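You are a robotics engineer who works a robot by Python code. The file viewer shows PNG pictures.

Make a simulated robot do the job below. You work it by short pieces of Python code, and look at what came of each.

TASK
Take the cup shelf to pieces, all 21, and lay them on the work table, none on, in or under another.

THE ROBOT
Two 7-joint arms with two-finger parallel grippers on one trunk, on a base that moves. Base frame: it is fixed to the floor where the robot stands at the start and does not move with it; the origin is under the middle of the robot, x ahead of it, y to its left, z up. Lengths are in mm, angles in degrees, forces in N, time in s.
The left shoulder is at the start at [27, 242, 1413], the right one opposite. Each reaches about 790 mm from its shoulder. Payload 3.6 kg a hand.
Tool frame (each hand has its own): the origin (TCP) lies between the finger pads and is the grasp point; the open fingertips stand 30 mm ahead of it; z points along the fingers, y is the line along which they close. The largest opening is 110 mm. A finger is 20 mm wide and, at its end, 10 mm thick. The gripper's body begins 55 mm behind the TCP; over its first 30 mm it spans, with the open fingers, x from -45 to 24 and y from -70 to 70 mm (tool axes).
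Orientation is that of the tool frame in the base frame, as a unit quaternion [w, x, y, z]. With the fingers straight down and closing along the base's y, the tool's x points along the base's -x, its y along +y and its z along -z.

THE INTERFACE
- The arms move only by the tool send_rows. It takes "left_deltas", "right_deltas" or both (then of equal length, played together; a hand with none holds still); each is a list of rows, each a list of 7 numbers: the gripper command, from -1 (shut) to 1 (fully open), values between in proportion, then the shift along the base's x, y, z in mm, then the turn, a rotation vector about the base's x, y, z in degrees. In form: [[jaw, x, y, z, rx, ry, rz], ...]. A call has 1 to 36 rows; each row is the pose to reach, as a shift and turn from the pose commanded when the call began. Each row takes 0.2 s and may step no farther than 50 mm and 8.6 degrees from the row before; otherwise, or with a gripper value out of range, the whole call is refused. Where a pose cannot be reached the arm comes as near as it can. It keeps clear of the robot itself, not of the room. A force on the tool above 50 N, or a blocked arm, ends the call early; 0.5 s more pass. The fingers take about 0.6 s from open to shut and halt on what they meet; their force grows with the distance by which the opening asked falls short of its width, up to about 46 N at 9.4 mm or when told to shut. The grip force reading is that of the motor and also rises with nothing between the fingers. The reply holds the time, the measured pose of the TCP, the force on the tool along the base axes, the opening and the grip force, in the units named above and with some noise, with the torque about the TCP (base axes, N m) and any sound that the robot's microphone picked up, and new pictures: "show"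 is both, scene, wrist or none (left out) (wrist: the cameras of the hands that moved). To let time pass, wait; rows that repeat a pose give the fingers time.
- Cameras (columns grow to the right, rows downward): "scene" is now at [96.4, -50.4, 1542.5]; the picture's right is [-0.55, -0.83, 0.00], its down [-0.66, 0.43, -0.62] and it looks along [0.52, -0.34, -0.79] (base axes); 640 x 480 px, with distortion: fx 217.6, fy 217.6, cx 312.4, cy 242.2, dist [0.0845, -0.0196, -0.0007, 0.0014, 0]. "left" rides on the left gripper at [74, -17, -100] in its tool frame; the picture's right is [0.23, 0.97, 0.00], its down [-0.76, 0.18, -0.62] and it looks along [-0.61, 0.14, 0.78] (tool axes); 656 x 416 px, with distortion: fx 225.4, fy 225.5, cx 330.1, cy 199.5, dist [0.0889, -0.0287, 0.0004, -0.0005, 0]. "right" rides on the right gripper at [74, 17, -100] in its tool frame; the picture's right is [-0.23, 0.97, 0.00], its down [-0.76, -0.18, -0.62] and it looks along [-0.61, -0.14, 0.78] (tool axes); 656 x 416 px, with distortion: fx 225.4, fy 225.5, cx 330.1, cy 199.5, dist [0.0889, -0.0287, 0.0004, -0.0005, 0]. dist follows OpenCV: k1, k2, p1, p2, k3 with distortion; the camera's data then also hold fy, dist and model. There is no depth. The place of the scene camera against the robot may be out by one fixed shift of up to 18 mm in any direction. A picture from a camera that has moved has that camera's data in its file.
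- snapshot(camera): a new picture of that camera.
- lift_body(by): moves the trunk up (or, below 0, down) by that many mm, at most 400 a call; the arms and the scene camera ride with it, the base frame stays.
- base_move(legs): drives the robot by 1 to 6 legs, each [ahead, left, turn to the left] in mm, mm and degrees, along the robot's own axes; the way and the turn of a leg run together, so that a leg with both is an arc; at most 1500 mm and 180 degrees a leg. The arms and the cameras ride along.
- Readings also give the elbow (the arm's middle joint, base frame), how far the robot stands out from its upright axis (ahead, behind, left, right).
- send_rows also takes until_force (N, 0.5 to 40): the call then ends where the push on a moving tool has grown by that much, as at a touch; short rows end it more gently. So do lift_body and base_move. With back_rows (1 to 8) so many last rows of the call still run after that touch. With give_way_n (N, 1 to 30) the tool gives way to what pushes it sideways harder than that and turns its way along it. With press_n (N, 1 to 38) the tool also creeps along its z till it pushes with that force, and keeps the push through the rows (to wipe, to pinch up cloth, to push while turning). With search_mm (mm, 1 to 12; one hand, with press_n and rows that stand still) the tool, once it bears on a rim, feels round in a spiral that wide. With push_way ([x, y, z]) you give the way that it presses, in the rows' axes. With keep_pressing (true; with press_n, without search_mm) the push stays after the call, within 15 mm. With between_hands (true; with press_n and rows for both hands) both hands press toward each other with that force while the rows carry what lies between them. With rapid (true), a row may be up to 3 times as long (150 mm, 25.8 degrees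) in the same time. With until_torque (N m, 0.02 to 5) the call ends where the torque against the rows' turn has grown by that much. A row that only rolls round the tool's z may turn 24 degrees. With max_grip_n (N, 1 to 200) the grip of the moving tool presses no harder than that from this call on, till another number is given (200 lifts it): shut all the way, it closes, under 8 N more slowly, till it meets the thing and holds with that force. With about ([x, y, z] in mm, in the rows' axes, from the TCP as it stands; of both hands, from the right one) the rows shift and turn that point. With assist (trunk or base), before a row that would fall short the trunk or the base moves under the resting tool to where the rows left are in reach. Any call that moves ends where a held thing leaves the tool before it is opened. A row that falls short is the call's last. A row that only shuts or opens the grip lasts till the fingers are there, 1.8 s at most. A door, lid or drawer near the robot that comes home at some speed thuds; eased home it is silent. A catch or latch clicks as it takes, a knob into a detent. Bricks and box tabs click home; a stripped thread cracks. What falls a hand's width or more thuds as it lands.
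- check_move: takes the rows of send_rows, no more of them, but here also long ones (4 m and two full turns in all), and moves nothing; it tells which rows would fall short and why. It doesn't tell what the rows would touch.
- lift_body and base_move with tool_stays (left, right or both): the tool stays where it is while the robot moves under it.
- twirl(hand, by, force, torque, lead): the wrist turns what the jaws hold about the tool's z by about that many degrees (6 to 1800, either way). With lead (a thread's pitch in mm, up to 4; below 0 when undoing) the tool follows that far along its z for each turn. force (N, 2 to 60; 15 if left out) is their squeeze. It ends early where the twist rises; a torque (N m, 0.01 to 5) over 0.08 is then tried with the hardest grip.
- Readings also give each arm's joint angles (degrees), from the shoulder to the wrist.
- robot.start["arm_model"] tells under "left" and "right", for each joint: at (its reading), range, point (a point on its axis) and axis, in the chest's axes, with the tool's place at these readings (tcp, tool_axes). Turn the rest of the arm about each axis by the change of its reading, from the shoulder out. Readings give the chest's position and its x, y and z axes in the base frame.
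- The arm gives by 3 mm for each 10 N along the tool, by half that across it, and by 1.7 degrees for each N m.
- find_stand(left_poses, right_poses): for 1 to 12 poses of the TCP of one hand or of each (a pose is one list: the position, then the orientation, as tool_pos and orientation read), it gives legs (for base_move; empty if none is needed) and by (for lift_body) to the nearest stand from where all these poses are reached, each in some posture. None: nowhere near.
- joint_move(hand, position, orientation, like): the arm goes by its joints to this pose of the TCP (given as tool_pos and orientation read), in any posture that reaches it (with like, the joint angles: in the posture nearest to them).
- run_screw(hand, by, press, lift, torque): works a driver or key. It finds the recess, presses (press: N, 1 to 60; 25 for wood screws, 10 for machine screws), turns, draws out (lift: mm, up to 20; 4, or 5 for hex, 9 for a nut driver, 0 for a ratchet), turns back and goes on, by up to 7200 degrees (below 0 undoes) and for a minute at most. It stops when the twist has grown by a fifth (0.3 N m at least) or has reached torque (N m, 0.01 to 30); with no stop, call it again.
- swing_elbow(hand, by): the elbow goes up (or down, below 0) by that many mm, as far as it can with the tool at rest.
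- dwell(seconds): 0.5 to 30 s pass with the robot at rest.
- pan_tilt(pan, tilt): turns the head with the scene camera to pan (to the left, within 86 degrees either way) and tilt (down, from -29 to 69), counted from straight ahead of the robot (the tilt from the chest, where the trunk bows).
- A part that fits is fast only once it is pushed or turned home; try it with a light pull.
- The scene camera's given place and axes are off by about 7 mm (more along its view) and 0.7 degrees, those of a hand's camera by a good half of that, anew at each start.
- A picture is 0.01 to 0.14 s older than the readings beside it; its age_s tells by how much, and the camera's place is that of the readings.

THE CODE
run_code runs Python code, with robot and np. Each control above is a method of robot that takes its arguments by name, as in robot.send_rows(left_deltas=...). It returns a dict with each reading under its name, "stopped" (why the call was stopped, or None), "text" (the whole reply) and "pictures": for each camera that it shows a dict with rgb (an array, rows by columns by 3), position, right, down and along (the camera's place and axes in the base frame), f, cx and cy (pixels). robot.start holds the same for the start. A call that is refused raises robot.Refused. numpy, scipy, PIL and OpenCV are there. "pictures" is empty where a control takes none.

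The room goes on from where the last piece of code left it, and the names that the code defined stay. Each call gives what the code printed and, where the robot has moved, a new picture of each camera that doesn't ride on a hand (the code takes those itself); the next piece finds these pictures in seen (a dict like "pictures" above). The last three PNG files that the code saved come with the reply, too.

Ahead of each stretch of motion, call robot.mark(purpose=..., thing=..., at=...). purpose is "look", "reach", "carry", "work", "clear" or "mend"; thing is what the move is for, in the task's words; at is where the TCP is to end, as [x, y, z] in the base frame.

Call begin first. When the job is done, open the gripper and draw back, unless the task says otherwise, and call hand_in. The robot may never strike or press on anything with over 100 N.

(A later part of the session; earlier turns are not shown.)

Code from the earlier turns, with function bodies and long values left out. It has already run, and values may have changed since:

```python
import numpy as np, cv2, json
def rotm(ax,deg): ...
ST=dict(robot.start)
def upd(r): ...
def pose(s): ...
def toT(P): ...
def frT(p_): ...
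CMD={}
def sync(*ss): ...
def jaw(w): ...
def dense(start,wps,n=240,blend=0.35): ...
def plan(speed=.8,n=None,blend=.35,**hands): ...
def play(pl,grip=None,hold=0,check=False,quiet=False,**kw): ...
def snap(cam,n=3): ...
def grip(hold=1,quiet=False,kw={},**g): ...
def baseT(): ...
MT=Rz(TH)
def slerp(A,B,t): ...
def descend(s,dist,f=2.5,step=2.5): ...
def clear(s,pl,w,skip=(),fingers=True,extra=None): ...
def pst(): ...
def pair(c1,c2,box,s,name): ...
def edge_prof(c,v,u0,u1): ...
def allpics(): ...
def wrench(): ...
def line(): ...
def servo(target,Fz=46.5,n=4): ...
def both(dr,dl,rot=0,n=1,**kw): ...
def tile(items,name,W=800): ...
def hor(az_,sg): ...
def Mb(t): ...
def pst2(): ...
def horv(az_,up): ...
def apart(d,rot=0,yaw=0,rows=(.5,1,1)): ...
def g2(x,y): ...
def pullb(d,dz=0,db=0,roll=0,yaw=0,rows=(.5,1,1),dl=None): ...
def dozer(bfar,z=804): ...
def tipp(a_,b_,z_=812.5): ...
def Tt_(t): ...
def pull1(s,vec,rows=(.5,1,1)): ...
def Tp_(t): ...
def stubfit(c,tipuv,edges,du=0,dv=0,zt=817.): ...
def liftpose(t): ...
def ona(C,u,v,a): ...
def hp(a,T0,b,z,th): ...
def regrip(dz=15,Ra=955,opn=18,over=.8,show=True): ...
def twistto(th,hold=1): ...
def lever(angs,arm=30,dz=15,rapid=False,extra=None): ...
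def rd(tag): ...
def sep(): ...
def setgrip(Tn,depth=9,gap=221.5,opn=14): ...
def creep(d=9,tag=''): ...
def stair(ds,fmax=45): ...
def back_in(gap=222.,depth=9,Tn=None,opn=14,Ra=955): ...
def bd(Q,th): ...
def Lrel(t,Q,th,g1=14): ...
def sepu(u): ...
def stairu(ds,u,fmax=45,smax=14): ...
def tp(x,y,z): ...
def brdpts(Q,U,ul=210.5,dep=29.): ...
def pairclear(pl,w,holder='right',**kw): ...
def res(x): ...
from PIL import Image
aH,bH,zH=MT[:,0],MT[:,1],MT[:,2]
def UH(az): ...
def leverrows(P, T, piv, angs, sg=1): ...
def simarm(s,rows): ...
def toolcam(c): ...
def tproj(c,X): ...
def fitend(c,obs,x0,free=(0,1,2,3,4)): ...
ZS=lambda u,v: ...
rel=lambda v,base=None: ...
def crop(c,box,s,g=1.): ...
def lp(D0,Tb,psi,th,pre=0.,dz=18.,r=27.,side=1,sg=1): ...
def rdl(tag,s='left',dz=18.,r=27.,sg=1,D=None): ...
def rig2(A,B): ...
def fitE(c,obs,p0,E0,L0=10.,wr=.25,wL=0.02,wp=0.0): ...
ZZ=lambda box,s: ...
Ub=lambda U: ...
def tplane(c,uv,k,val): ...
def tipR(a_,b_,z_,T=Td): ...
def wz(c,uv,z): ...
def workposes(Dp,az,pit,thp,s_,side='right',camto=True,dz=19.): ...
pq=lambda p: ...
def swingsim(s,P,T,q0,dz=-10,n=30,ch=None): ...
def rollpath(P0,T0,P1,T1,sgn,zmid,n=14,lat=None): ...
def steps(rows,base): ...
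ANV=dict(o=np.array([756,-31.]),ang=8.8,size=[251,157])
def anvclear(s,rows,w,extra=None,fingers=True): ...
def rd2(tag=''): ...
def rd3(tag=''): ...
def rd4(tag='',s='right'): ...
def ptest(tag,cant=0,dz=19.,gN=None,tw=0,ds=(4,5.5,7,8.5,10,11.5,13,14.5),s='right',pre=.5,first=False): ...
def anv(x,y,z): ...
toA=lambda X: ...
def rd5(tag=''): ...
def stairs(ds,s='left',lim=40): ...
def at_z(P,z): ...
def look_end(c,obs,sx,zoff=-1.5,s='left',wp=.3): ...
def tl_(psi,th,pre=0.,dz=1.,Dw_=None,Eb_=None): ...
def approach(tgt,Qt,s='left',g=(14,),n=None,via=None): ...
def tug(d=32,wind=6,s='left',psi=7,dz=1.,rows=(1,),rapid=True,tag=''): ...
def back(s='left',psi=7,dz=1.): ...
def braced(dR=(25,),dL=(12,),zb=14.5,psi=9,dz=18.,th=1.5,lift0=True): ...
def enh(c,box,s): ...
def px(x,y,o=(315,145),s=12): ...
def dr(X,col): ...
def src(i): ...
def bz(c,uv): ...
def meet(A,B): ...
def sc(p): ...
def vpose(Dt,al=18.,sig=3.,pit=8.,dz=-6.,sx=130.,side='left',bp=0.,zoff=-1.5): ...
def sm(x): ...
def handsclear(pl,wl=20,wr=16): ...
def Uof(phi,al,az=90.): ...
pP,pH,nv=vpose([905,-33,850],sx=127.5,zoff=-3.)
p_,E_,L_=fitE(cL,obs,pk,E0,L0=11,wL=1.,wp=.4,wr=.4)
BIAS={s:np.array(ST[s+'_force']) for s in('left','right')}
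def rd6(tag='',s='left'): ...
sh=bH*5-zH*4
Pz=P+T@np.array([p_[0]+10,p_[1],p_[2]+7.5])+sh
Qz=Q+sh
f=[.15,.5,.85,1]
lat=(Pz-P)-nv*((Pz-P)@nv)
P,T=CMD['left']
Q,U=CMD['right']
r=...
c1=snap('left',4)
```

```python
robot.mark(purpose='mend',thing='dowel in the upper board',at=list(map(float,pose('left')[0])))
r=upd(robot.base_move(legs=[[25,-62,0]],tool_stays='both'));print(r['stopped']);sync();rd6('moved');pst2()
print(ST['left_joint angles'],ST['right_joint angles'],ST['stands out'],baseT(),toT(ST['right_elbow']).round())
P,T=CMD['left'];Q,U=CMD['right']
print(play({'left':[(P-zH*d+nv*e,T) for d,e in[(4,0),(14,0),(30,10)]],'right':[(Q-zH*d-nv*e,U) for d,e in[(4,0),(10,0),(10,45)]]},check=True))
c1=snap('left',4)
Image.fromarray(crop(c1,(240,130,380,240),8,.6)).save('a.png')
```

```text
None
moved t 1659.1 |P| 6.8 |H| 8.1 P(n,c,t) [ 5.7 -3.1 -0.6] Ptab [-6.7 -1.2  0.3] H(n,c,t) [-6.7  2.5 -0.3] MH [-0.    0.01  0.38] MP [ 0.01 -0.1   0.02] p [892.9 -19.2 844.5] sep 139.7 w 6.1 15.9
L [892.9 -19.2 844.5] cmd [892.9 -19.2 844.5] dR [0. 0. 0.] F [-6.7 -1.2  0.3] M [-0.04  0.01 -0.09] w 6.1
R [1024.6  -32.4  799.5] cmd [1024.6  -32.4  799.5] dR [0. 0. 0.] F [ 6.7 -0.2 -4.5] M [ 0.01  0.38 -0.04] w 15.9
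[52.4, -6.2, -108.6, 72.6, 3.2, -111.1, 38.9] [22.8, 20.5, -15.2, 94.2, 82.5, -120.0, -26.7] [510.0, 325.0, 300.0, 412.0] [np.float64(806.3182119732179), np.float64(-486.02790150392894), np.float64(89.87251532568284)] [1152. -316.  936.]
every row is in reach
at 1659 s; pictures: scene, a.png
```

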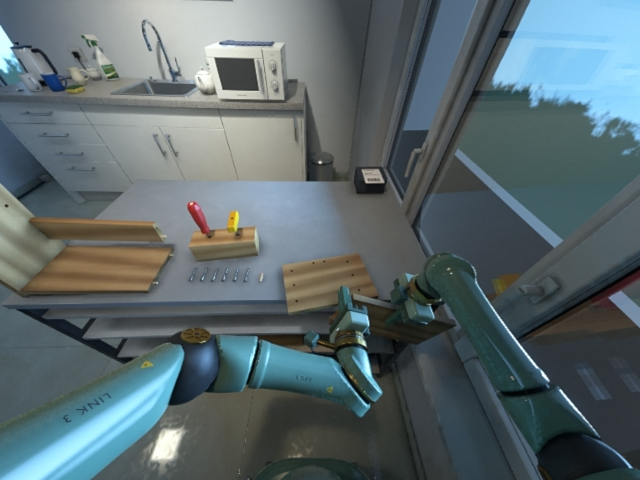

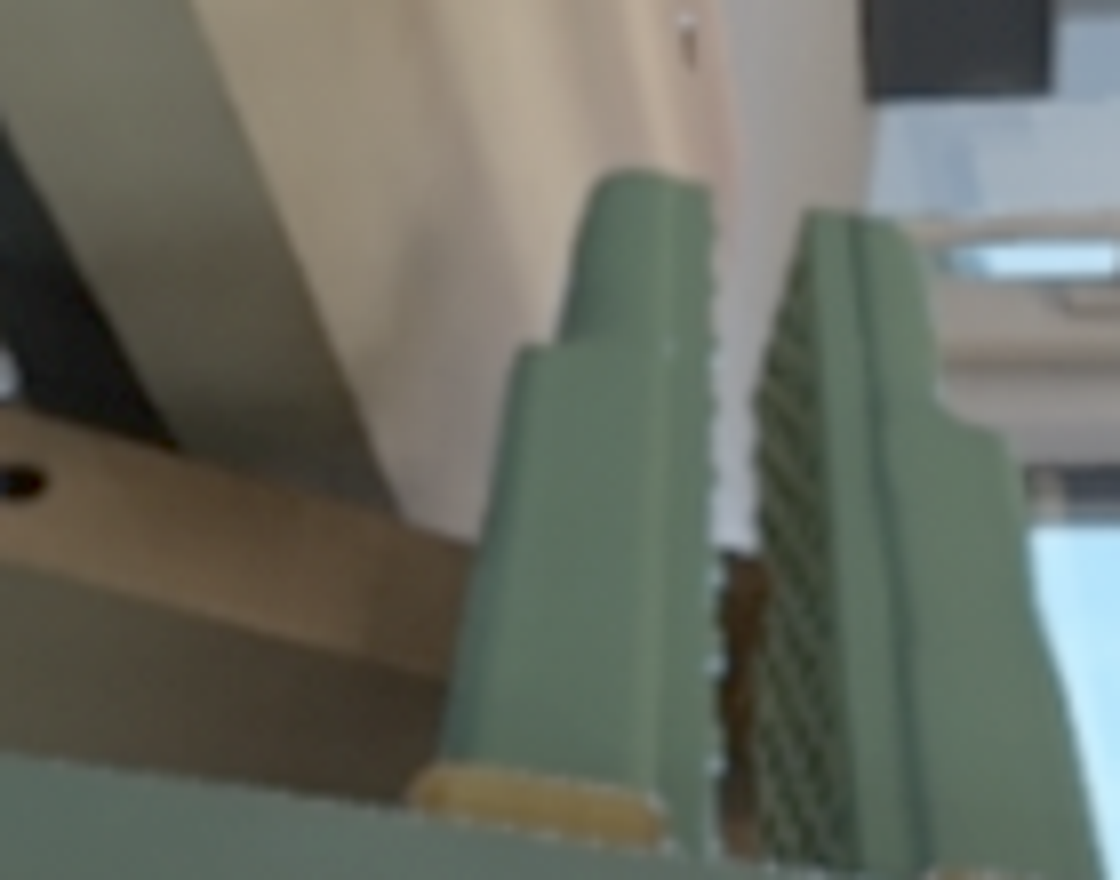

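```python
P,T=CMD['left'];Q,U=CMD['right'];P1,Q1=P.copy(),Q.copy()
robot.mark(purpose='work',thing='dowel in the upper board',at=(P-zH*9).round().tolist())
r=play({'left':[(P-zH*d+nv*e+bH*1,T) for d,e in[(4,0),(9,0),(14,1),(19,2.5)]],'right':[(Q-zH*d+bH*1,U) for d in(3.5,7,8,8)]},quiet=True);print(r['stopped'],'short' in r['text']);rd6('down')
c1=snap('left',4)
Image.fromarray(crop(c1,(240,130,380,240),8,.6)).save('a.png')
```

```text
None False
down t 1660.4 |P| 22.5 |H| 11.0 P(n,c,t) [12.3 16.1 -5.8] Ptab [-6.9 -3.7 21.1] H(n,c,t) [-9.1  1.6  2. ] MH [-0.   -0.22  0.42] MP [-0.59 -0.17 -0.09] p [891.3 -18.6 833.9] sep 140.5 w 6.0 15.9
at 1660 s; pictures: scene, a.png
```

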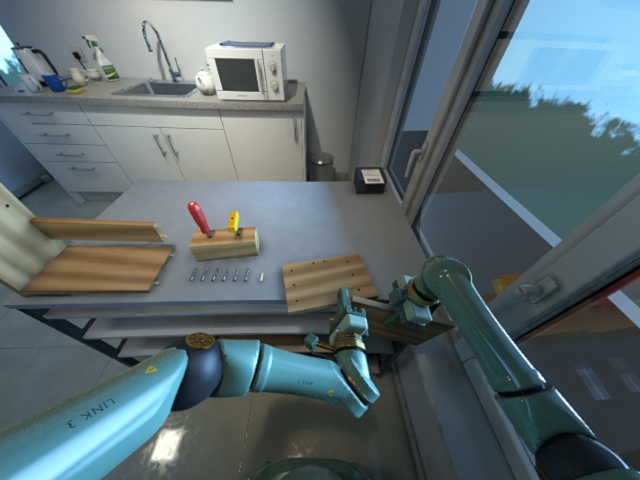

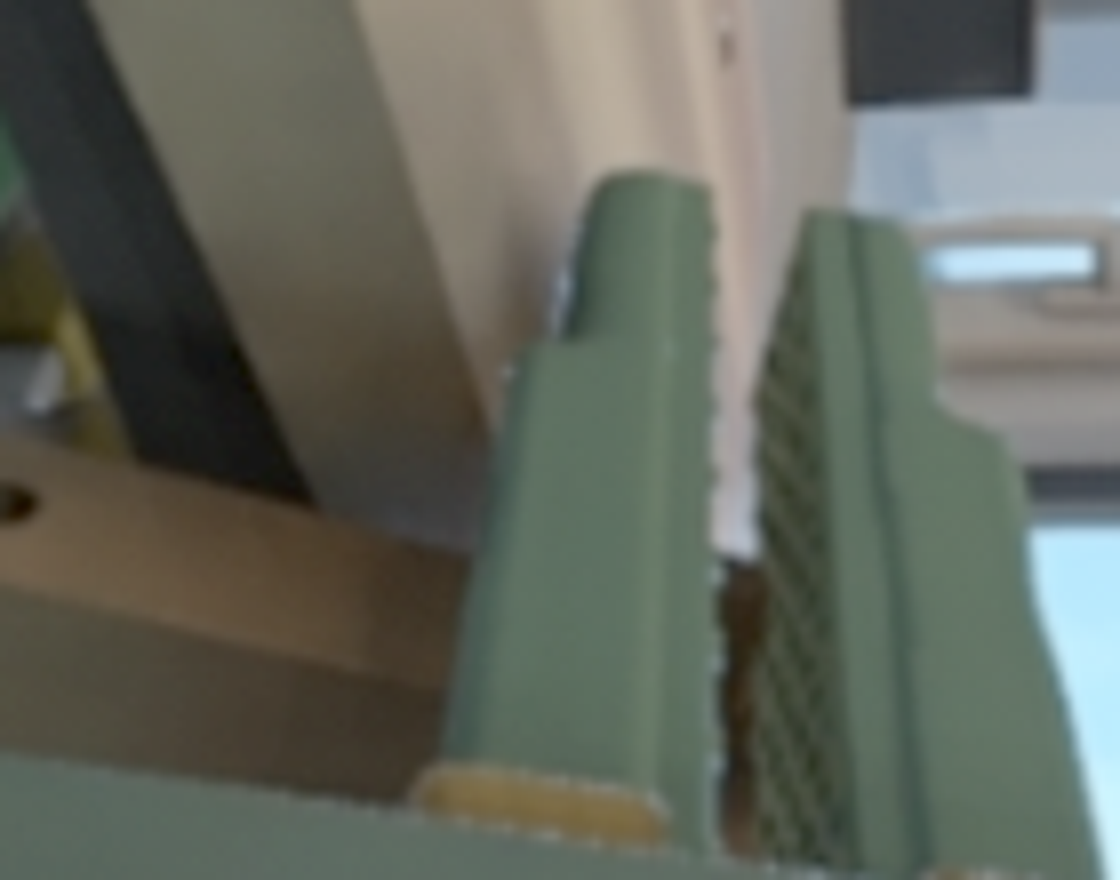

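```python
P,T=CMD['left'];Q,U=CMD['right']
r=play({'left':[(P-zH*8*t-aH*6.5*t-bH*1*t,T) for t in(.55,1)],'right':[(Q-nv*4.5*t,U) for t in(.55,1)]},quiet=True);print(r['stopped'],'short' in r['text']);rd6('press')
c1=snap('left',4)
Image.fromarray(crop(c1,(220,130,380,240),8,.6)).save('a.png')
```

```text
None False
press t 1661.0 |P| 37.7 |H| 8.0 P(n,c,t) [ 0.2 36.6 -2.2] Ptab [11.1  1.8 36. ] H(n,c,t) [ 4.6 -1.2  3.5] MH [-0.12 -0.43 -0.33] MP [-1.    0.24 -0.25] p [890.3 -18.5 832.4] sep 142.5 w 6.0 15.9
at 1661 s; pictures: scene, a.png
```

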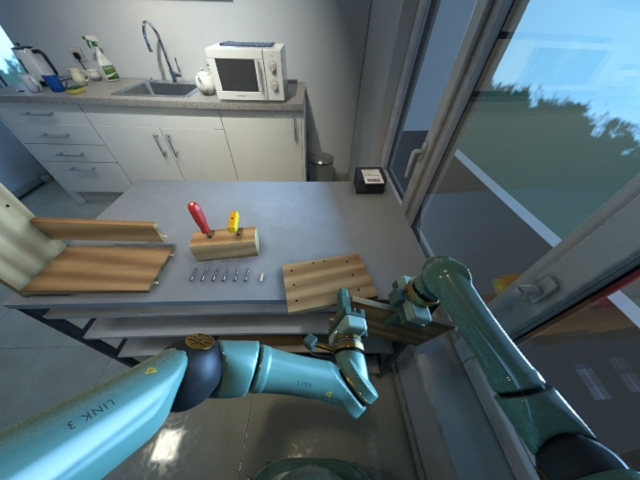

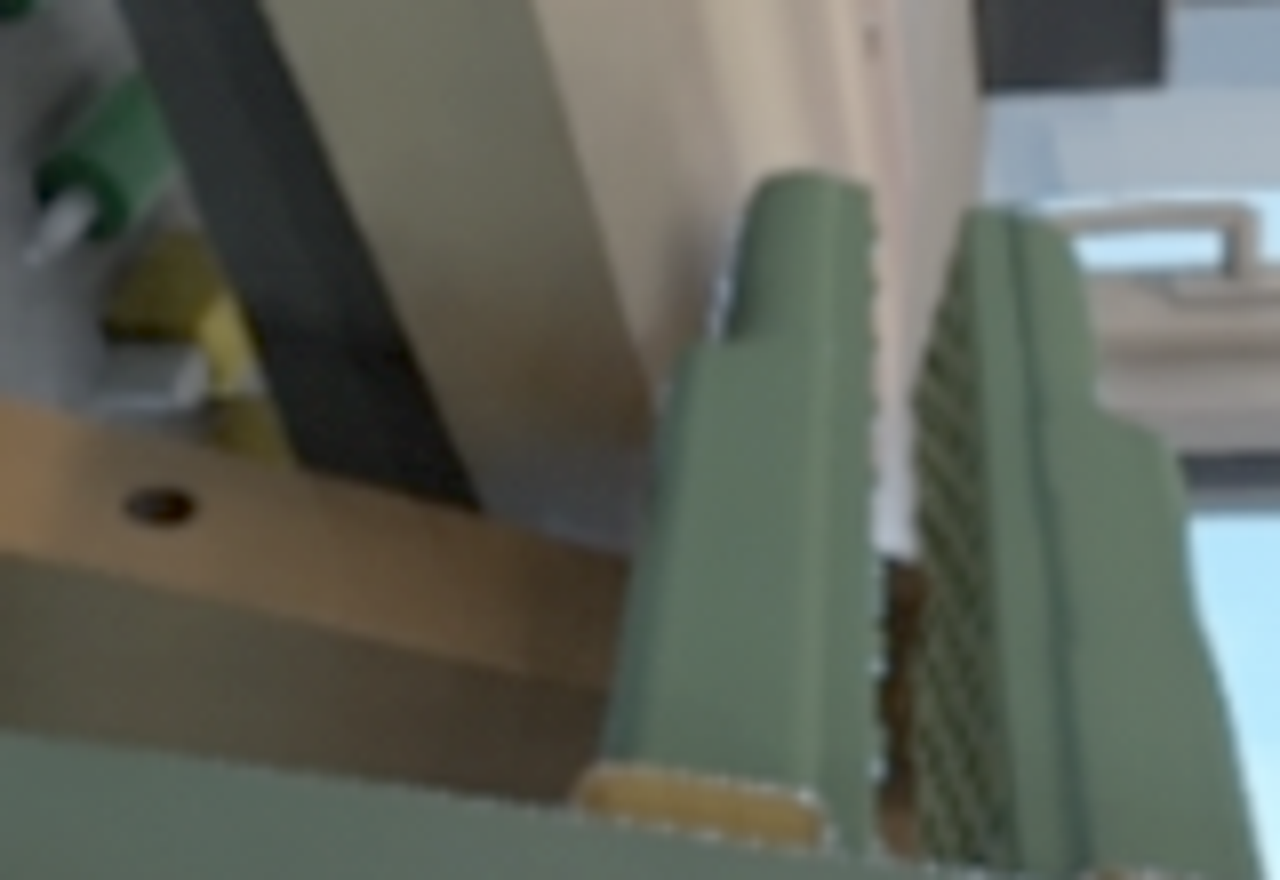

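```python
P,T=CMD['left'];Q,U=CMD['right'];cv=T[:,1]*np.sign(T[2,1])
r=play({'left':[(P-zH*3-aH*2.5,T)],'right':[(Q-nv*8-cv*3.3+bH*2,U)]},quiet=True);print(r['stopped'],'short' in r['text']);rd6('A')
c2=snap('left',4)
Image.fromarray(np.vstack([crop(c,(220,175,380,240),8,.6) for c in(c1,c2)])).save('a.png')
```

```text
None False
A t 1661.7 |P| 42.1 |H| 19.3 P(n,c,t) [-7.2 40.5 -0.1] Ptab [19.4  4.1 37.1] H(n,c,t) [19.7 -0.1  1.1] MH [-0.06 -0.15 -0.06] MP [-1.22  0.51 -0.18] p [889.5 -19.8 833. ] sep 143.4 w 5.7 15.9
at 1662 s; pictures: scene, a.png
```

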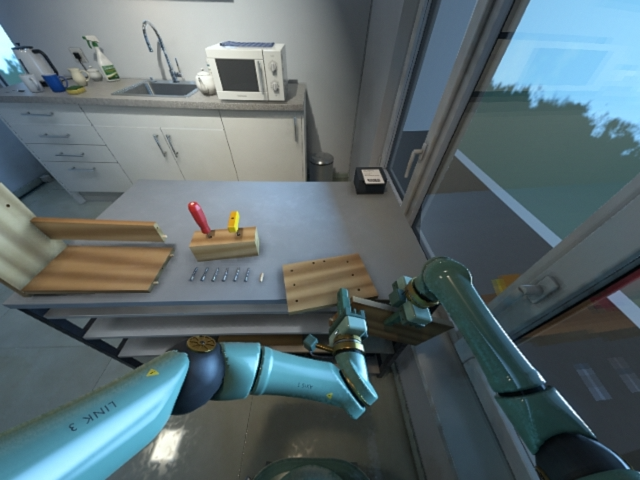

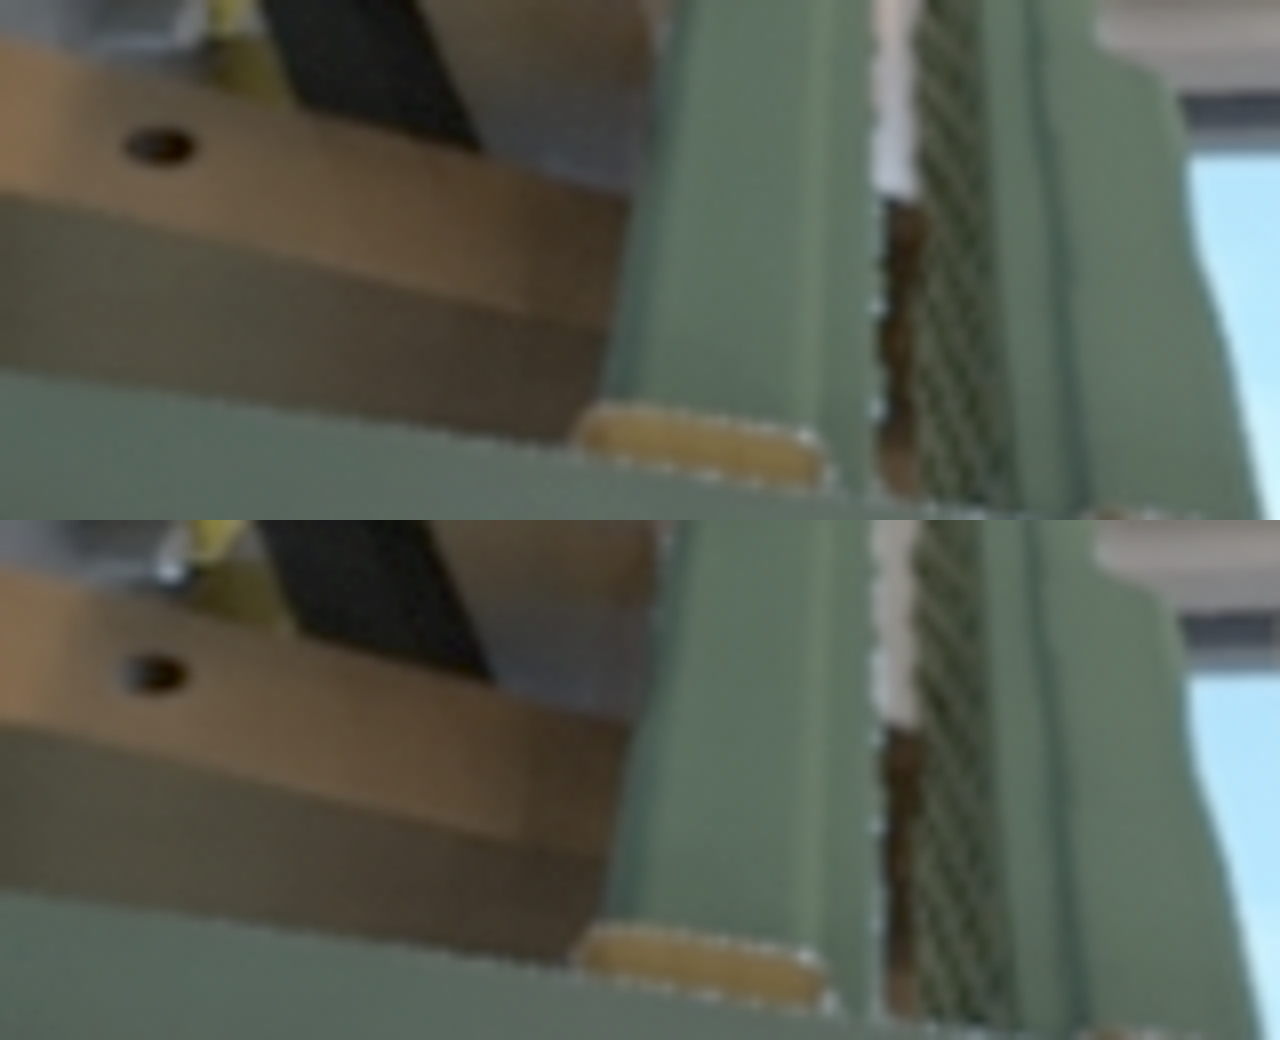

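```python
P,T=CMD['left'];Q,U=CMD['right']
r=play({'left':[(P-zH*3.2+bH*.5,T)],'right':[(Q-nv*8-cv*3.+bH*.5,U)]},quiet=True);print(r['stopped'],'short' in r['text']);rd6('B')
c3=snap('left',4)
Image.fromarray(np.vstack([crop(c,(220,175,380,240),8,.6) for c in(c2,c3)])).save('a.png')
```

```text
None False
B t 1662.3 |P| 49.3 |H| 32.8 P(n,c,t) [-12.   47.    1.6] Ptab [26.1  6.3 41.4] H(n,c,t) [33.5  0.6  2.2] MH [ 0.   -0.09 -0.03] MP [-1.51  0.93 -0.11] p [890.2 -20.1 831.6] sep 143.9 w 5.7 15.9
at 1662 s; pictures: scene, a.png
```

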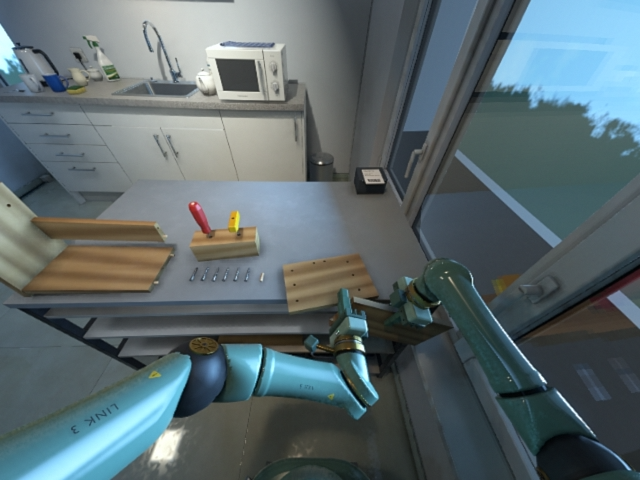

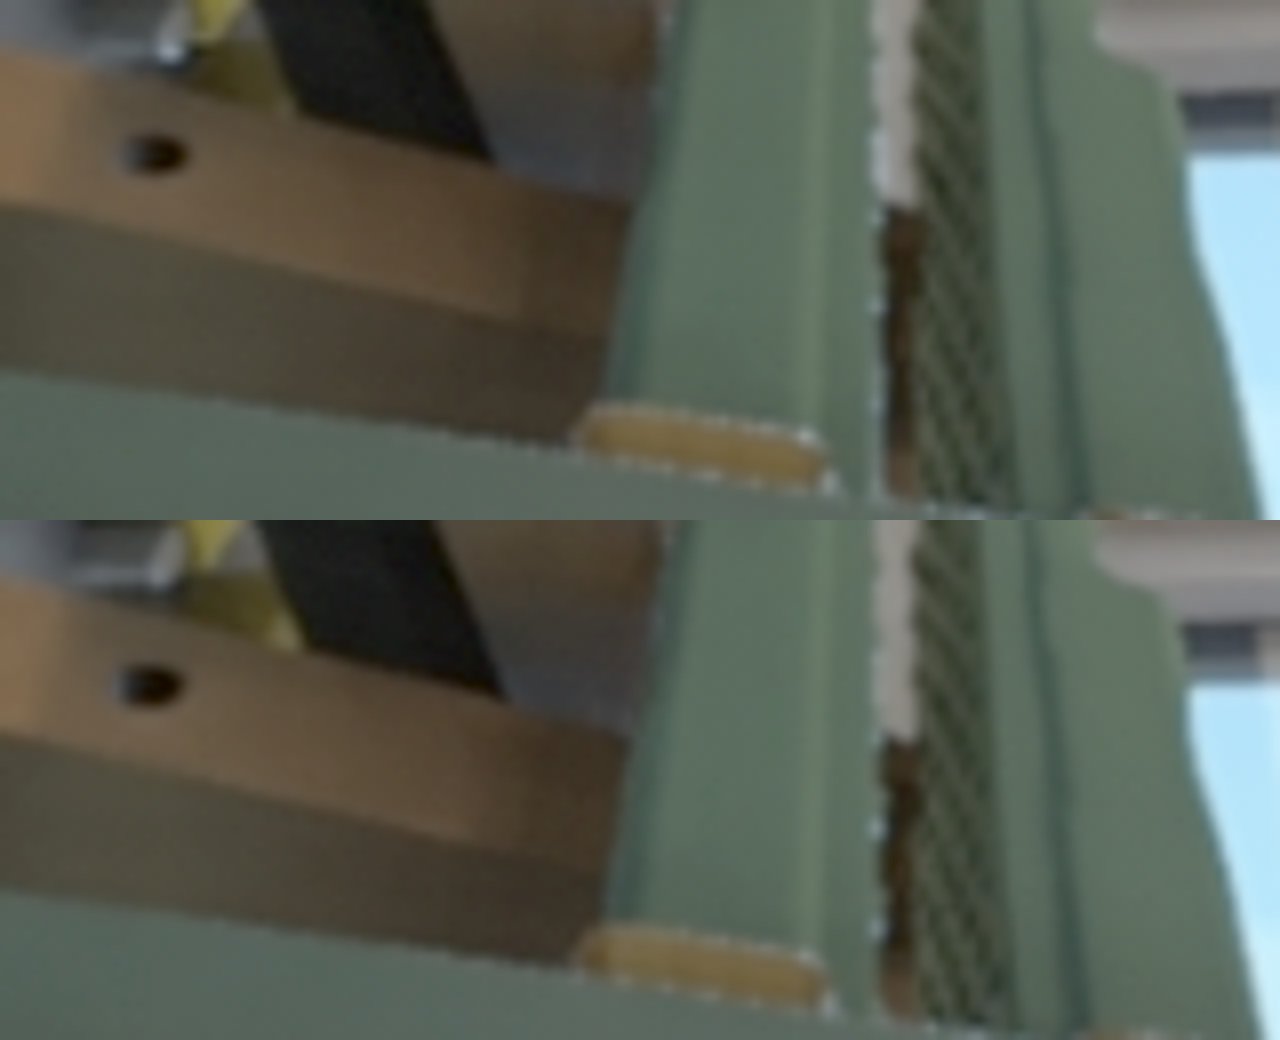

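```python
P,T=CMD['left'];Q,U=CMD['right']
r=play({'left':[(P-zH*.1+aH*3.3+bH*.3,T)],'right':[(Q-nv*8.5-cv*5.+bH*1,U)]},quiet=True);print(r['stopped'],'short' in r['text']);rd6('C')
c4=snap('left',4)
Image.fromarray(np.vstack([crop(c,(220,175,380,240),8,.6) for c in(c3,c4)])).save('a.png')
```

```text
None False
C t 1662.9 |P| 45.9 |H| 15.3 P(n,c,t) [ 3.1 44.5 -3.7] Ptab [10.9  1.5 44.6] H(n,c,t) [16.4  4.4 -0.9] MH [ 0.   -0.02  0.7 ] MP [-1.49  0.8  -0.14] p [890.5 -20.3 831.5] sep 156.0 w 5.6 15.9
at 1663 s; pictures: scene, a.png
```

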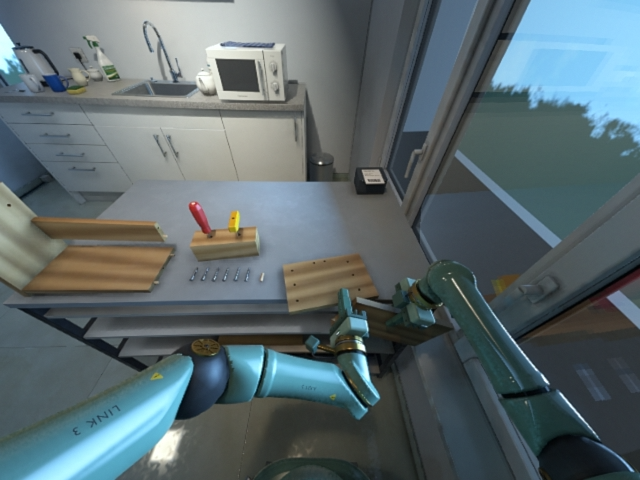

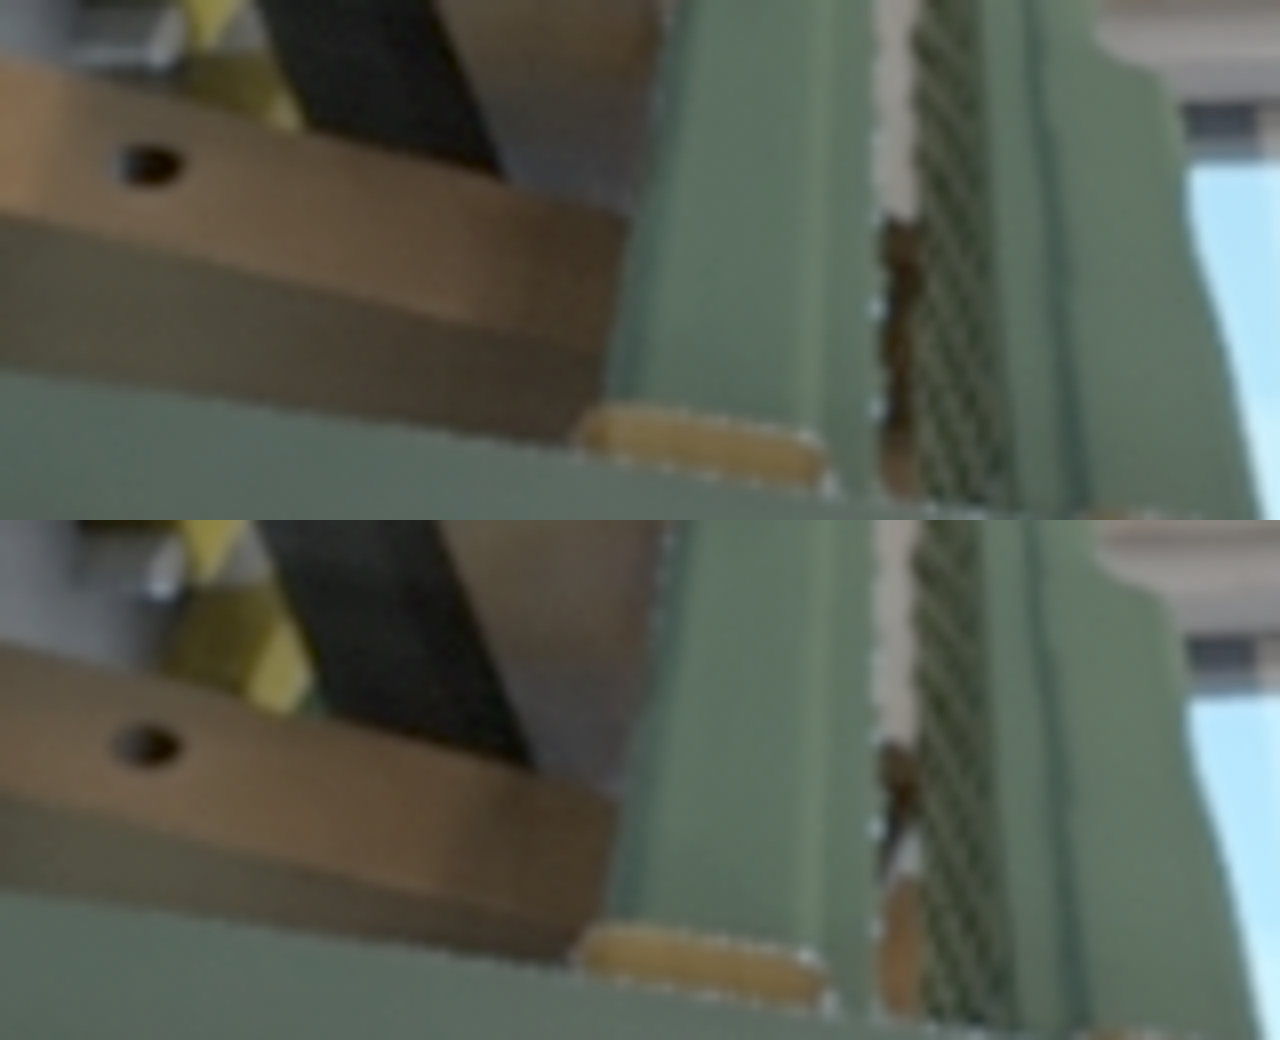

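```python
P,T=CMD['left'];Q,U=CMD['right']
robot.mark(purpose='work',thing='dowel in the upper board',at=(P+zH*40).round().tolist())
r=play({'left':[(P+zH*z+aH*x,T) for z,x in[(3,0),(10,1),(20,2),(32,0),(42,-5)]],'right':[(Q-nv*d+cv*c_-bH*y,U) for d,c_,y in[(5,3,0),(10,7,0),(13,11,1),(13,16,4),(13,22,7)]]},quiet=True);print(r['stopped'],'short' in r['text']);rd6('out')
c5=snap('left',4);cS=snap('scene',4)
Image.fromarray(crop(c5,(220,130,400,250),7,.6)).save('a.png');Image.fromarray(crop(cS,(270,240,470,360),6,.7)).save('b.png')
```

```text
None False
out t 1665.0 |P| 0.9 |H| 6.0 P(n,c,t) [-0.  -0.7  1.2] Ptab [-0.6  0.6  0.5] H(n,c,t) [-0.8 -0.9  0.7] MH [-0.02 -0.02  0.01] MP [ 0.01  0.01 -0.02] p [880.3 -19.1 853.1] sep 196.2 w 6.1 15.9
at 1665 s; pictures: scene, a.png, b.png
```

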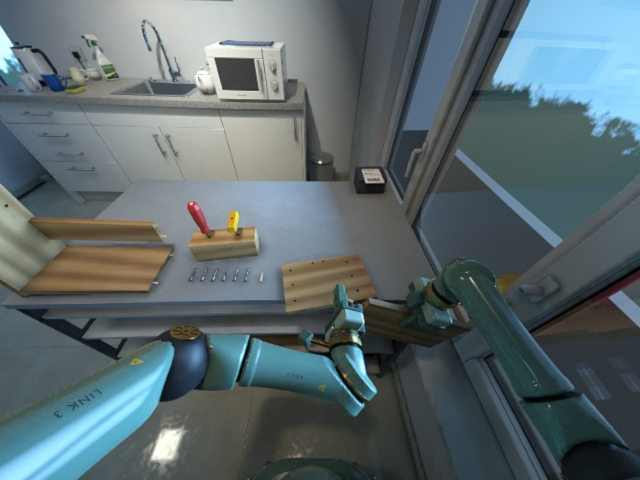

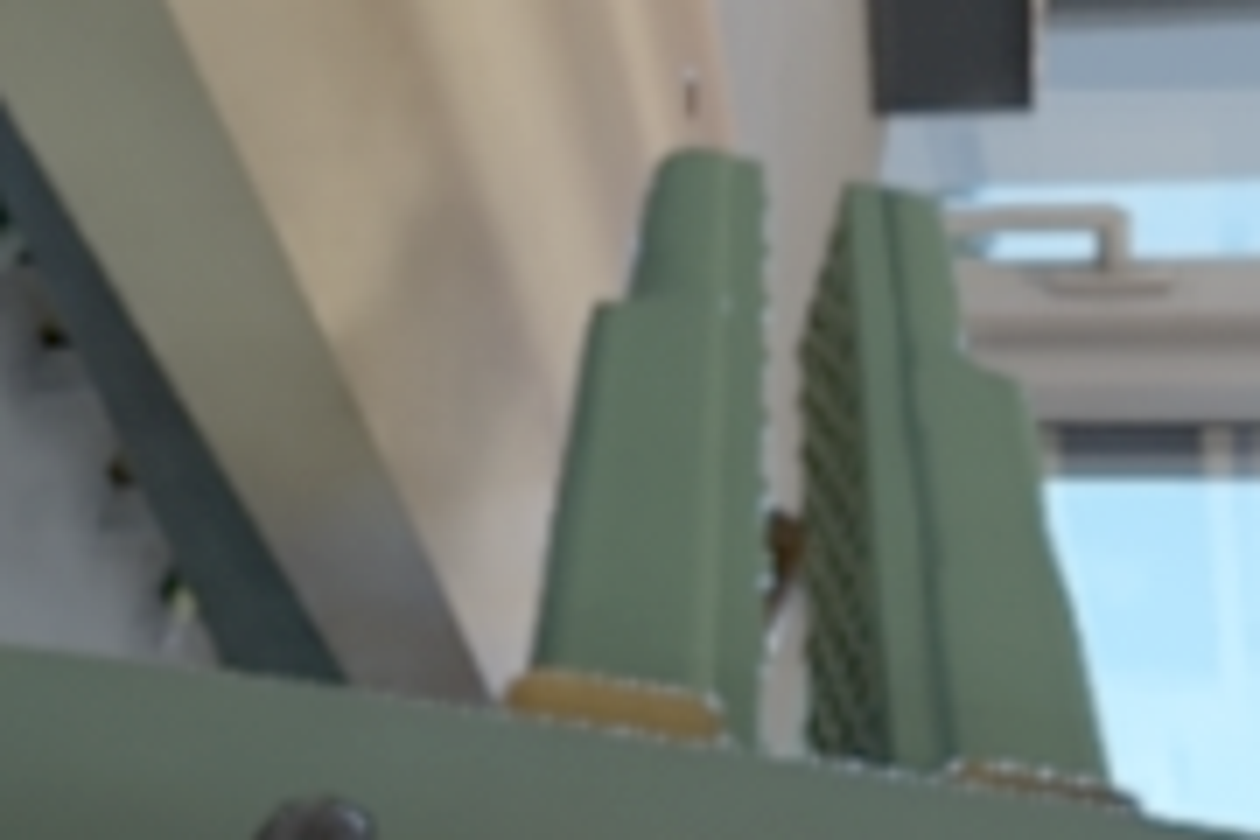

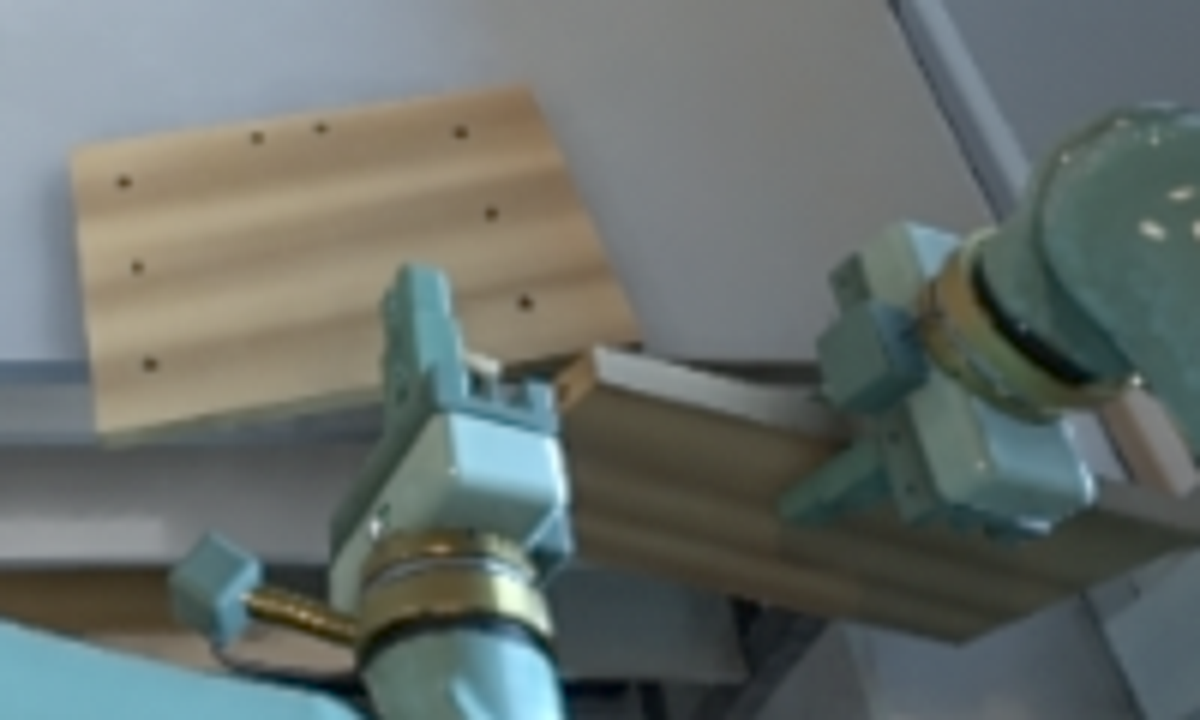

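```python
Zs=ZZ((270,240),6);Z7=ZZ((220,130),7)
for nm,p in[('FL',(100,435)),('FR',(640,340)),('BL',(72,157)),('BR',(528,87))]: print(nm,(wz(cS,Zs(*p),817)+[6.5,6,0]).round(1))
print([wz(c5,Z7(*q),817).round(1).tolist() for q in[(165,0),(495,700)]])
def Tlay(be=32.,az=90.):
    h=MT@np.array([np.cos(np.radians(az)),np.sin(np.radians(az)),0]);z=h*np.cos(np.radians(be))-zH*np.sin(np.radians(be));x=h*np.sin(np.radians(be))+zH*np.cos(np.radians(be));return np.stack([x,np.cross(z,x),z],1)
TL=Tlay(32);P,T=CMD['left'];Q,U=CMD['right']
off=toT(pose('left')[0])-toT(P);print(off.round(1))
Pl=frT([686,76,832])
pL=plan(left=[(P+zH*25-aH*25,slerp(T,TL,.12)),(frT([720,60,885]),slerp(T,TL,.75)),(Pl+zH*18,TL),(Pl,TL)],n=15)['left']
# right: rise, level, half a turn, come down
pP,pH,nv=vpose([898,-34,850],sx=168,zoff=-1.5);pH=(pH[0],pH[1]@np.diag([-1.,-1,1]))
def turnrows(Q,U,Qe,Ue,sgn,n,top,lv=(.0,.3,.68,1.)):
    """rise to top, roll half a turn about the tool's z, come down"""
    path=plan(right=[(Q*.75+top*.25+zH*55-bH*12,U),(top,U),(Qe*.75+top*.25+zH*55-bH*14,U),(Qe,U)],n=n)['right'] 
    Ue0=Ue@np.diag([-1.,-1,1]);U0=Uof(90,0,87);out=[]
    for i,(p,_) in enumerate(path):
        u=(i+1)/n;base=slerp(U,U0,sm(u/lv[1])) if u<.5 else slerp(U0,Ue0,sm((u-lv[2])/(1-lv[2]-.05)))
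        out.append((p,base@rotm([0,0,1],sgn*180*sm((u-.22)/.54))))
    return out
top=frT([1045,-45,1010])
pr=turnrows(Q,U,pH[0],pH[1],+1,26,top)
BR1=brdpts(np.zeros(3),np.eye(3),ul=130,dep=28)
print(steps(pr,(Q,U)),steps(pL,(P,T)),play({'right':pr},check=True),play({'left':pL},check=True))
print('anv',anvclear('right',pr,16,BR1),anvclear('left',pL,6));print(clear('right',pr,16,extra=BR1,skip=('SR',)),clear('left',pL,6,skip=('SR',)))
for q,e,el in simarm('right',pr)[2::4]: print(q.round(),np.round(e,1),el.round())
for q,e,el in simarm('left',pL)[4::5]: print(q.round(),np.round(e,1),el.round())
```

```text
FL [743.  -42.1 817. ]
FR [986.5   6.2 817. ]
BL [715.  109.7 817. ]
BR [957.9 159.5 817. ]
[[837.7, -23.6, 817.0], [923.3, -8.5, 817.0]]
[ 0.5 -0.9 -0.9]
(21, np.float64(19.2)) (21, np.float64(6.5)) every row is in reach every row is in reach
anv [14, 14, 16, 17, 19, 22, 16, -1, -3, -5, 16, 50, 68, 75, 73, 69, 64, 43, 24, 17, 14, 11, 9, 9, 8, 8] [18, 26, 38, 40, 32, 26, 30, 39, 41, 40, 36, 24, 21, 19, 18]
{'table': (-10, 8), 'wall': (28, 4)} {'table': (7, 14), 'dowel1': (12, 14), 'screws': (37, 14)}
[  23.   26.  -16.   96.   84. -123.  -25.] 0.0 [1178. -318.  949.]
[  34.   35.  -30.  108.  101. -142.   10.] 0.0 [1215. -281.  990.]
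[  56.   46.  -49.  113.  120. -138.   76.] 0.0 [1258. -235. 1076.]
[  67.   50.  -63.  114.  118. -125.  146.] 0.0 [1273. -226. 1118.]
[ 106.   47. -128.  110.  104.  -67.  171.] 0.1 [1263. -194. 1231.]
[  90.   50. -122.   98.  104.  -48.  150.] 0.0 [1273. -208. 1173.]
[  66.   10. -112.   96.   15. -110.   17.] 0.0 [ 538. -160. 1043.]
[  86.   20. -125.  102.   26.  -90.  -12.] 0.0 [ 482. -129. 1138.]
[  88.   17. -135.   93.   27.  -77.  -28.] 0.0 [ 494. -124. 1146.]
at 1665 s; pictures: scene
```

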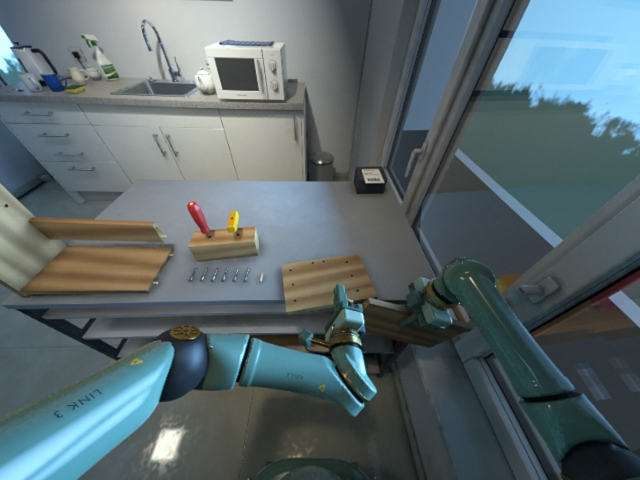

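```python
ANV['o']=np.array([743.,-42.]);ANV['ang']=11.0
robot.mark(purpose='carry',thing='dowel',at=frT([686,76,826]).round().tolist())
r=upd(robot.base_move(legs=[[0,116,0]],tool_stays='right'));print(r['stopped']);sync();pst2();print(baseT(),ST['stands out'],ST['right_joint angles'],toT(ST['right_elbow']).round())
P,T=CMD['left'];Q,U=CMD['right']
Pl=frT([686,76,832])
pL=plan(left=[(P+zH*25-aH*12,slerp(T,TL,.15)),(frT([700,58,885]),slerp(T,TL,.8)),(Pl+zH*18,TL),(Pl,TL)],n=14)['left']
pP,pH,nv=vpose([800,-20,850],sx=168,zoff=-1.5,dz=4.);pH=(pH[0],pH[1]@np.diag([-1.,-1,1]))
def turnrows(Q,U,Qe,Ue,sgn,n,top,U0,w=(.27,.5),out_=14):
    """rise to top, roll half a turn about the tool's z, come down"""
    q1=Q*.8+top*.2;q1[2]=top[2]-45;q2=Qe*.8+top*.2;q2[2]=top[2]-45
    m=int(round(n*w[0]))+2
    up_=plan(right=None) if False else None
    A=dense((Q,U),[(Q*.9+q1*.1+zH*40-bH*out_*.6,U),(q1-bH*out_,U),(top,U)])[0];B=dense((top,U),[(q2-bH*out_,U),(Qe*.9+q2*.1+zH*40-bH*out_*.6,U),(Qe,U)])[0]
    Ue0=Ue@np.diag([-1.,-1,1]);out=[]
    for i in range(n):
        u=(i+1)/n
        p=A[int(sm(u/.46)*(len(A)-1))] if u<.5 else B[int(sm((u-.54)/.46)*(len(B)-1))]
        base=slerp(U,U0,sm(u/.3)) if u<.5 else slerp(U0,Ue0,sm((u-.7)/.27))
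        out.append((p,base@rotm([0,0,1],sgn*180*sm((u-w[0])/w[1]))))
    return out
top=frT([985,-30,1000])
pr=turnrows(Q,U,pH[0],pH[1],+1,28,top,Uof(90,0,87),w=(.26,.48))
print(steps(pr,(Q,U)),steps(pL,(P,T)),play({'right':pr},check=True),play({'left':pL},check=True))
print('anv',anvclear('right',pr,16,BR1),anvclear('left',pL,6));print(clear('right',pr,16,extra=BR1,skip=('SR',)),clear('left',pL,6,skip=('SR',)))
print(pairclear({'left':pL,'right':pr[:14]},6,ul=130,dep=28))
for q,e,el in simarm('right',pr)[3::4]: print(q.round(),np.round(e,1),el.round())
```

```text
None
L [766.  -19.5 854.5] cmd [766.  -19.5 854.5] dR [0. 0. 0.] F [ 0.4 -0.2  0. ] M [ 0.   -0.01  0.02] w 6.1
R [1067.2  -35.9  787.6] cmd [1067.2  -35.9  787.6] dR [0. 0. 0.] F [-0.4  0.4 -4.9] M [-0.03  0.    0.03] w 15.9
[np.float64(693.1490940335297), np.float64(-485.2528242478318), np.float64(89.78357447943)] [506.0, 325.0, 298.0, 504.0] [21.4, 32.2, -2.9, 81.9, 89.4, -117.2, -47.9] [1099. -328.  965.]
(29, np.float64(19.9)) (17, np.float64(7.0)) every row is in reach every row is in reach
anv [16, 17, 19, 22, 23, 24, 25, 20, 22, 34, 44, 50, 52, 52, 52, 51, 47, 41, 20, -2, -5, -6, -5, -7, -7, -7, -6, -7] [18, 26, 37, 39, 40, 37, 41, 43, 46, 45, 31, 20, 17, 14]
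{'table': (6, 27), 'wall': (30, 3)} {'table': (7, 13), 'dowel1': (12, 13), 'screws': (37, 13)}
[(133, -184), (135, -169), (138, -145), (138, -115), (135, -79), (131, -43), (133, -8), (134, 20), (129, 38), (122, 50), (136, 60), (162, 66), (200, 68), (231, 68)]
[  22.   39.   -8.   95.   95. -127.  -30.] 0.0 [1126. -329.  983.]
[  40.   53.  -27.  109.  118. -141.    2.] 0.0 [1175. -292. 1060.]
[  62.   53.  -49.  109.  125. -136.   62.] 0.0 [1170. -243. 1111.]
[  72.   56.  -63.  109.  123. -125.  134.] 0.0 [1179. -240. 1143.]
[ 104.   54. -115.  111.  111.  -84.  171.] 0.1 [1173. -218. 1225.]
[  88.   54. -112.  100.  104.  -63.  156.] 0.0 [1172. -222. 1170.]
[  79.   52. -109.   91.  107.  -53.  140.] 0.0 [1165. -223. 1137.]
at 1668 s; pictures: scene
```

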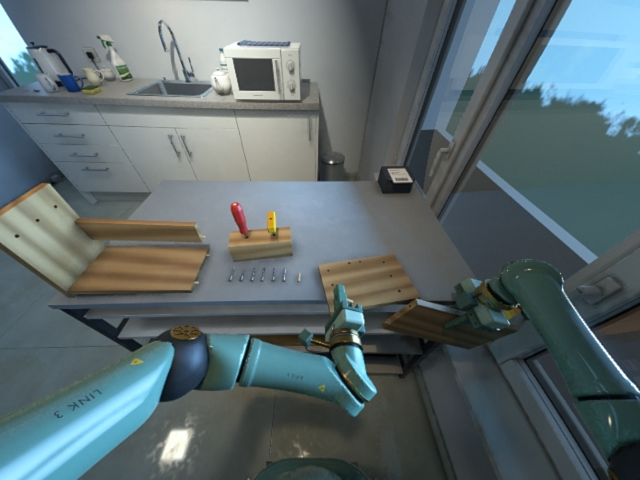

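```python
n=19;U0v=Uof(90,0,87);top=frT([975,-35,1000])
A=dense((Q,U),[(Q+zH*45-bH*8-aH*10,U),(frT([1035,-50,950]),U),(top,U)])[0]
pr=[(A[int(sm((i+1)/n/.66)*(len(A)-1))],slerp(U,U0v,sm((i+1)/n/.45))@rotm([0,0,1],180*sm(((i+1)/n-.36)/.64))) for i in range(n)]
pL=plan(left=[(P+zH*25-aH*12,slerp(T,TL,.15)),(frT([700,58,885]),slerp(T,TL,.8)),(Pl+zH*18,TL),(Pl,TL)],n=n)['left']
pl={'left':pL,'right':pr};t=play(pl,check=True);ac=anvclear('right',pr,16,BR1);cl_=clear('right',pr,16,extra=BR1,skip=('SR',))
print(steps(pr,(Q,U)),t,ac,cl_,min(x[0] for x in pairclear(pl,6,ul=130,dep=28)))
if 'short' not in t and min(ac)>10 and cl_.get('table',(99,))[0]>10:
    r=play(pl,rapid=True,quiet=True);print(r['stopped'],'short' in r['text'],ST['stands out'],ST['right_joint angles']);pst2()
    cA=snap('left',4)
    r=descend('left',10,f=2.);pst2()
    cB=snap('left',4)
    Image.fromarray(np.hstack([crop(c,(270,130,390,250),5,.7) for c in(cA,cB)])).save('a.png')
```

```text
(30, np.float64(22.0)) every row is in reach [16, 17, 19, 20, 21, 22, 23, 12, 22, 35, 46, 51, 52, 52, 54, 57, 58, 52, 52] {'table': (14, 0), 'wall': (34, 0)} 53
None False [592.0, 325.0, 309.0, 559.0] [110.0, 56.2, -111.5, 110.5, 121.3, -93.1, 173.1]
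L [686.6  75.9 831.3] cmd [686.  76. 832.] dR [0.1 0.2 0.1] F [ 0.1 -0.9  0.2] M [-0.    0.05  0.01] w 6.1
R [ 975.4  -36.7 1001.3] cmd [ 975.  -35. 1000.] dR [-0.3 -0.2 -0.1] F [ 0.1  0.1 -5.6] M [ 0.03 -0.1   0.  ] w 15.9
t=1674.3 stopped=stopped in row 4 (left hand): the force on the tool changed by as much as was asked; the commanded pose now lies on the row's line, as far along as the tool got
L p=[1038.3, -830.6, 828.9] F=[-0.5, -0.1, 0.4] M=[-0.02, 0.02, 0.02] w=6.1 g=46.1 q=[80, 2, -126, 79, 36, -82, -35]
R p=[1288.0, -1016.8, 1001.0] F=[0.3, -0.8, -6.0] M=[-0.05, -0.09, -0.01] w=15.9 g=46.1 q=[110, 56, -112, 110, 121, -93, 173]
left joints allow a turn about the tool's z of: [150.0, -280.0]
stops so far: 4, the hardest at 78 N
stopped in row 4 (left hand): the force on the tool changed by as much as was asked; the commanded pose now lies on the row's line, as far along as the tool got
L [685.7  76.2 828.9] cmd [685.7  76.2 828.9] dR [0. 0. 0.] F [-0.5 -0.2  0.4] M [-0.02  0.01  0.02] w 6.1
R [ 975.9  -37.  1001. ] cmd [ 975.  -35. 1000.] dR [-0.3 -0.2  0.1] F [ 0.5 -0.7 -6. ] M [-0.02 -0.1  -0.01] w 15.9
at 1674 s; pictures: scene, a.png
```

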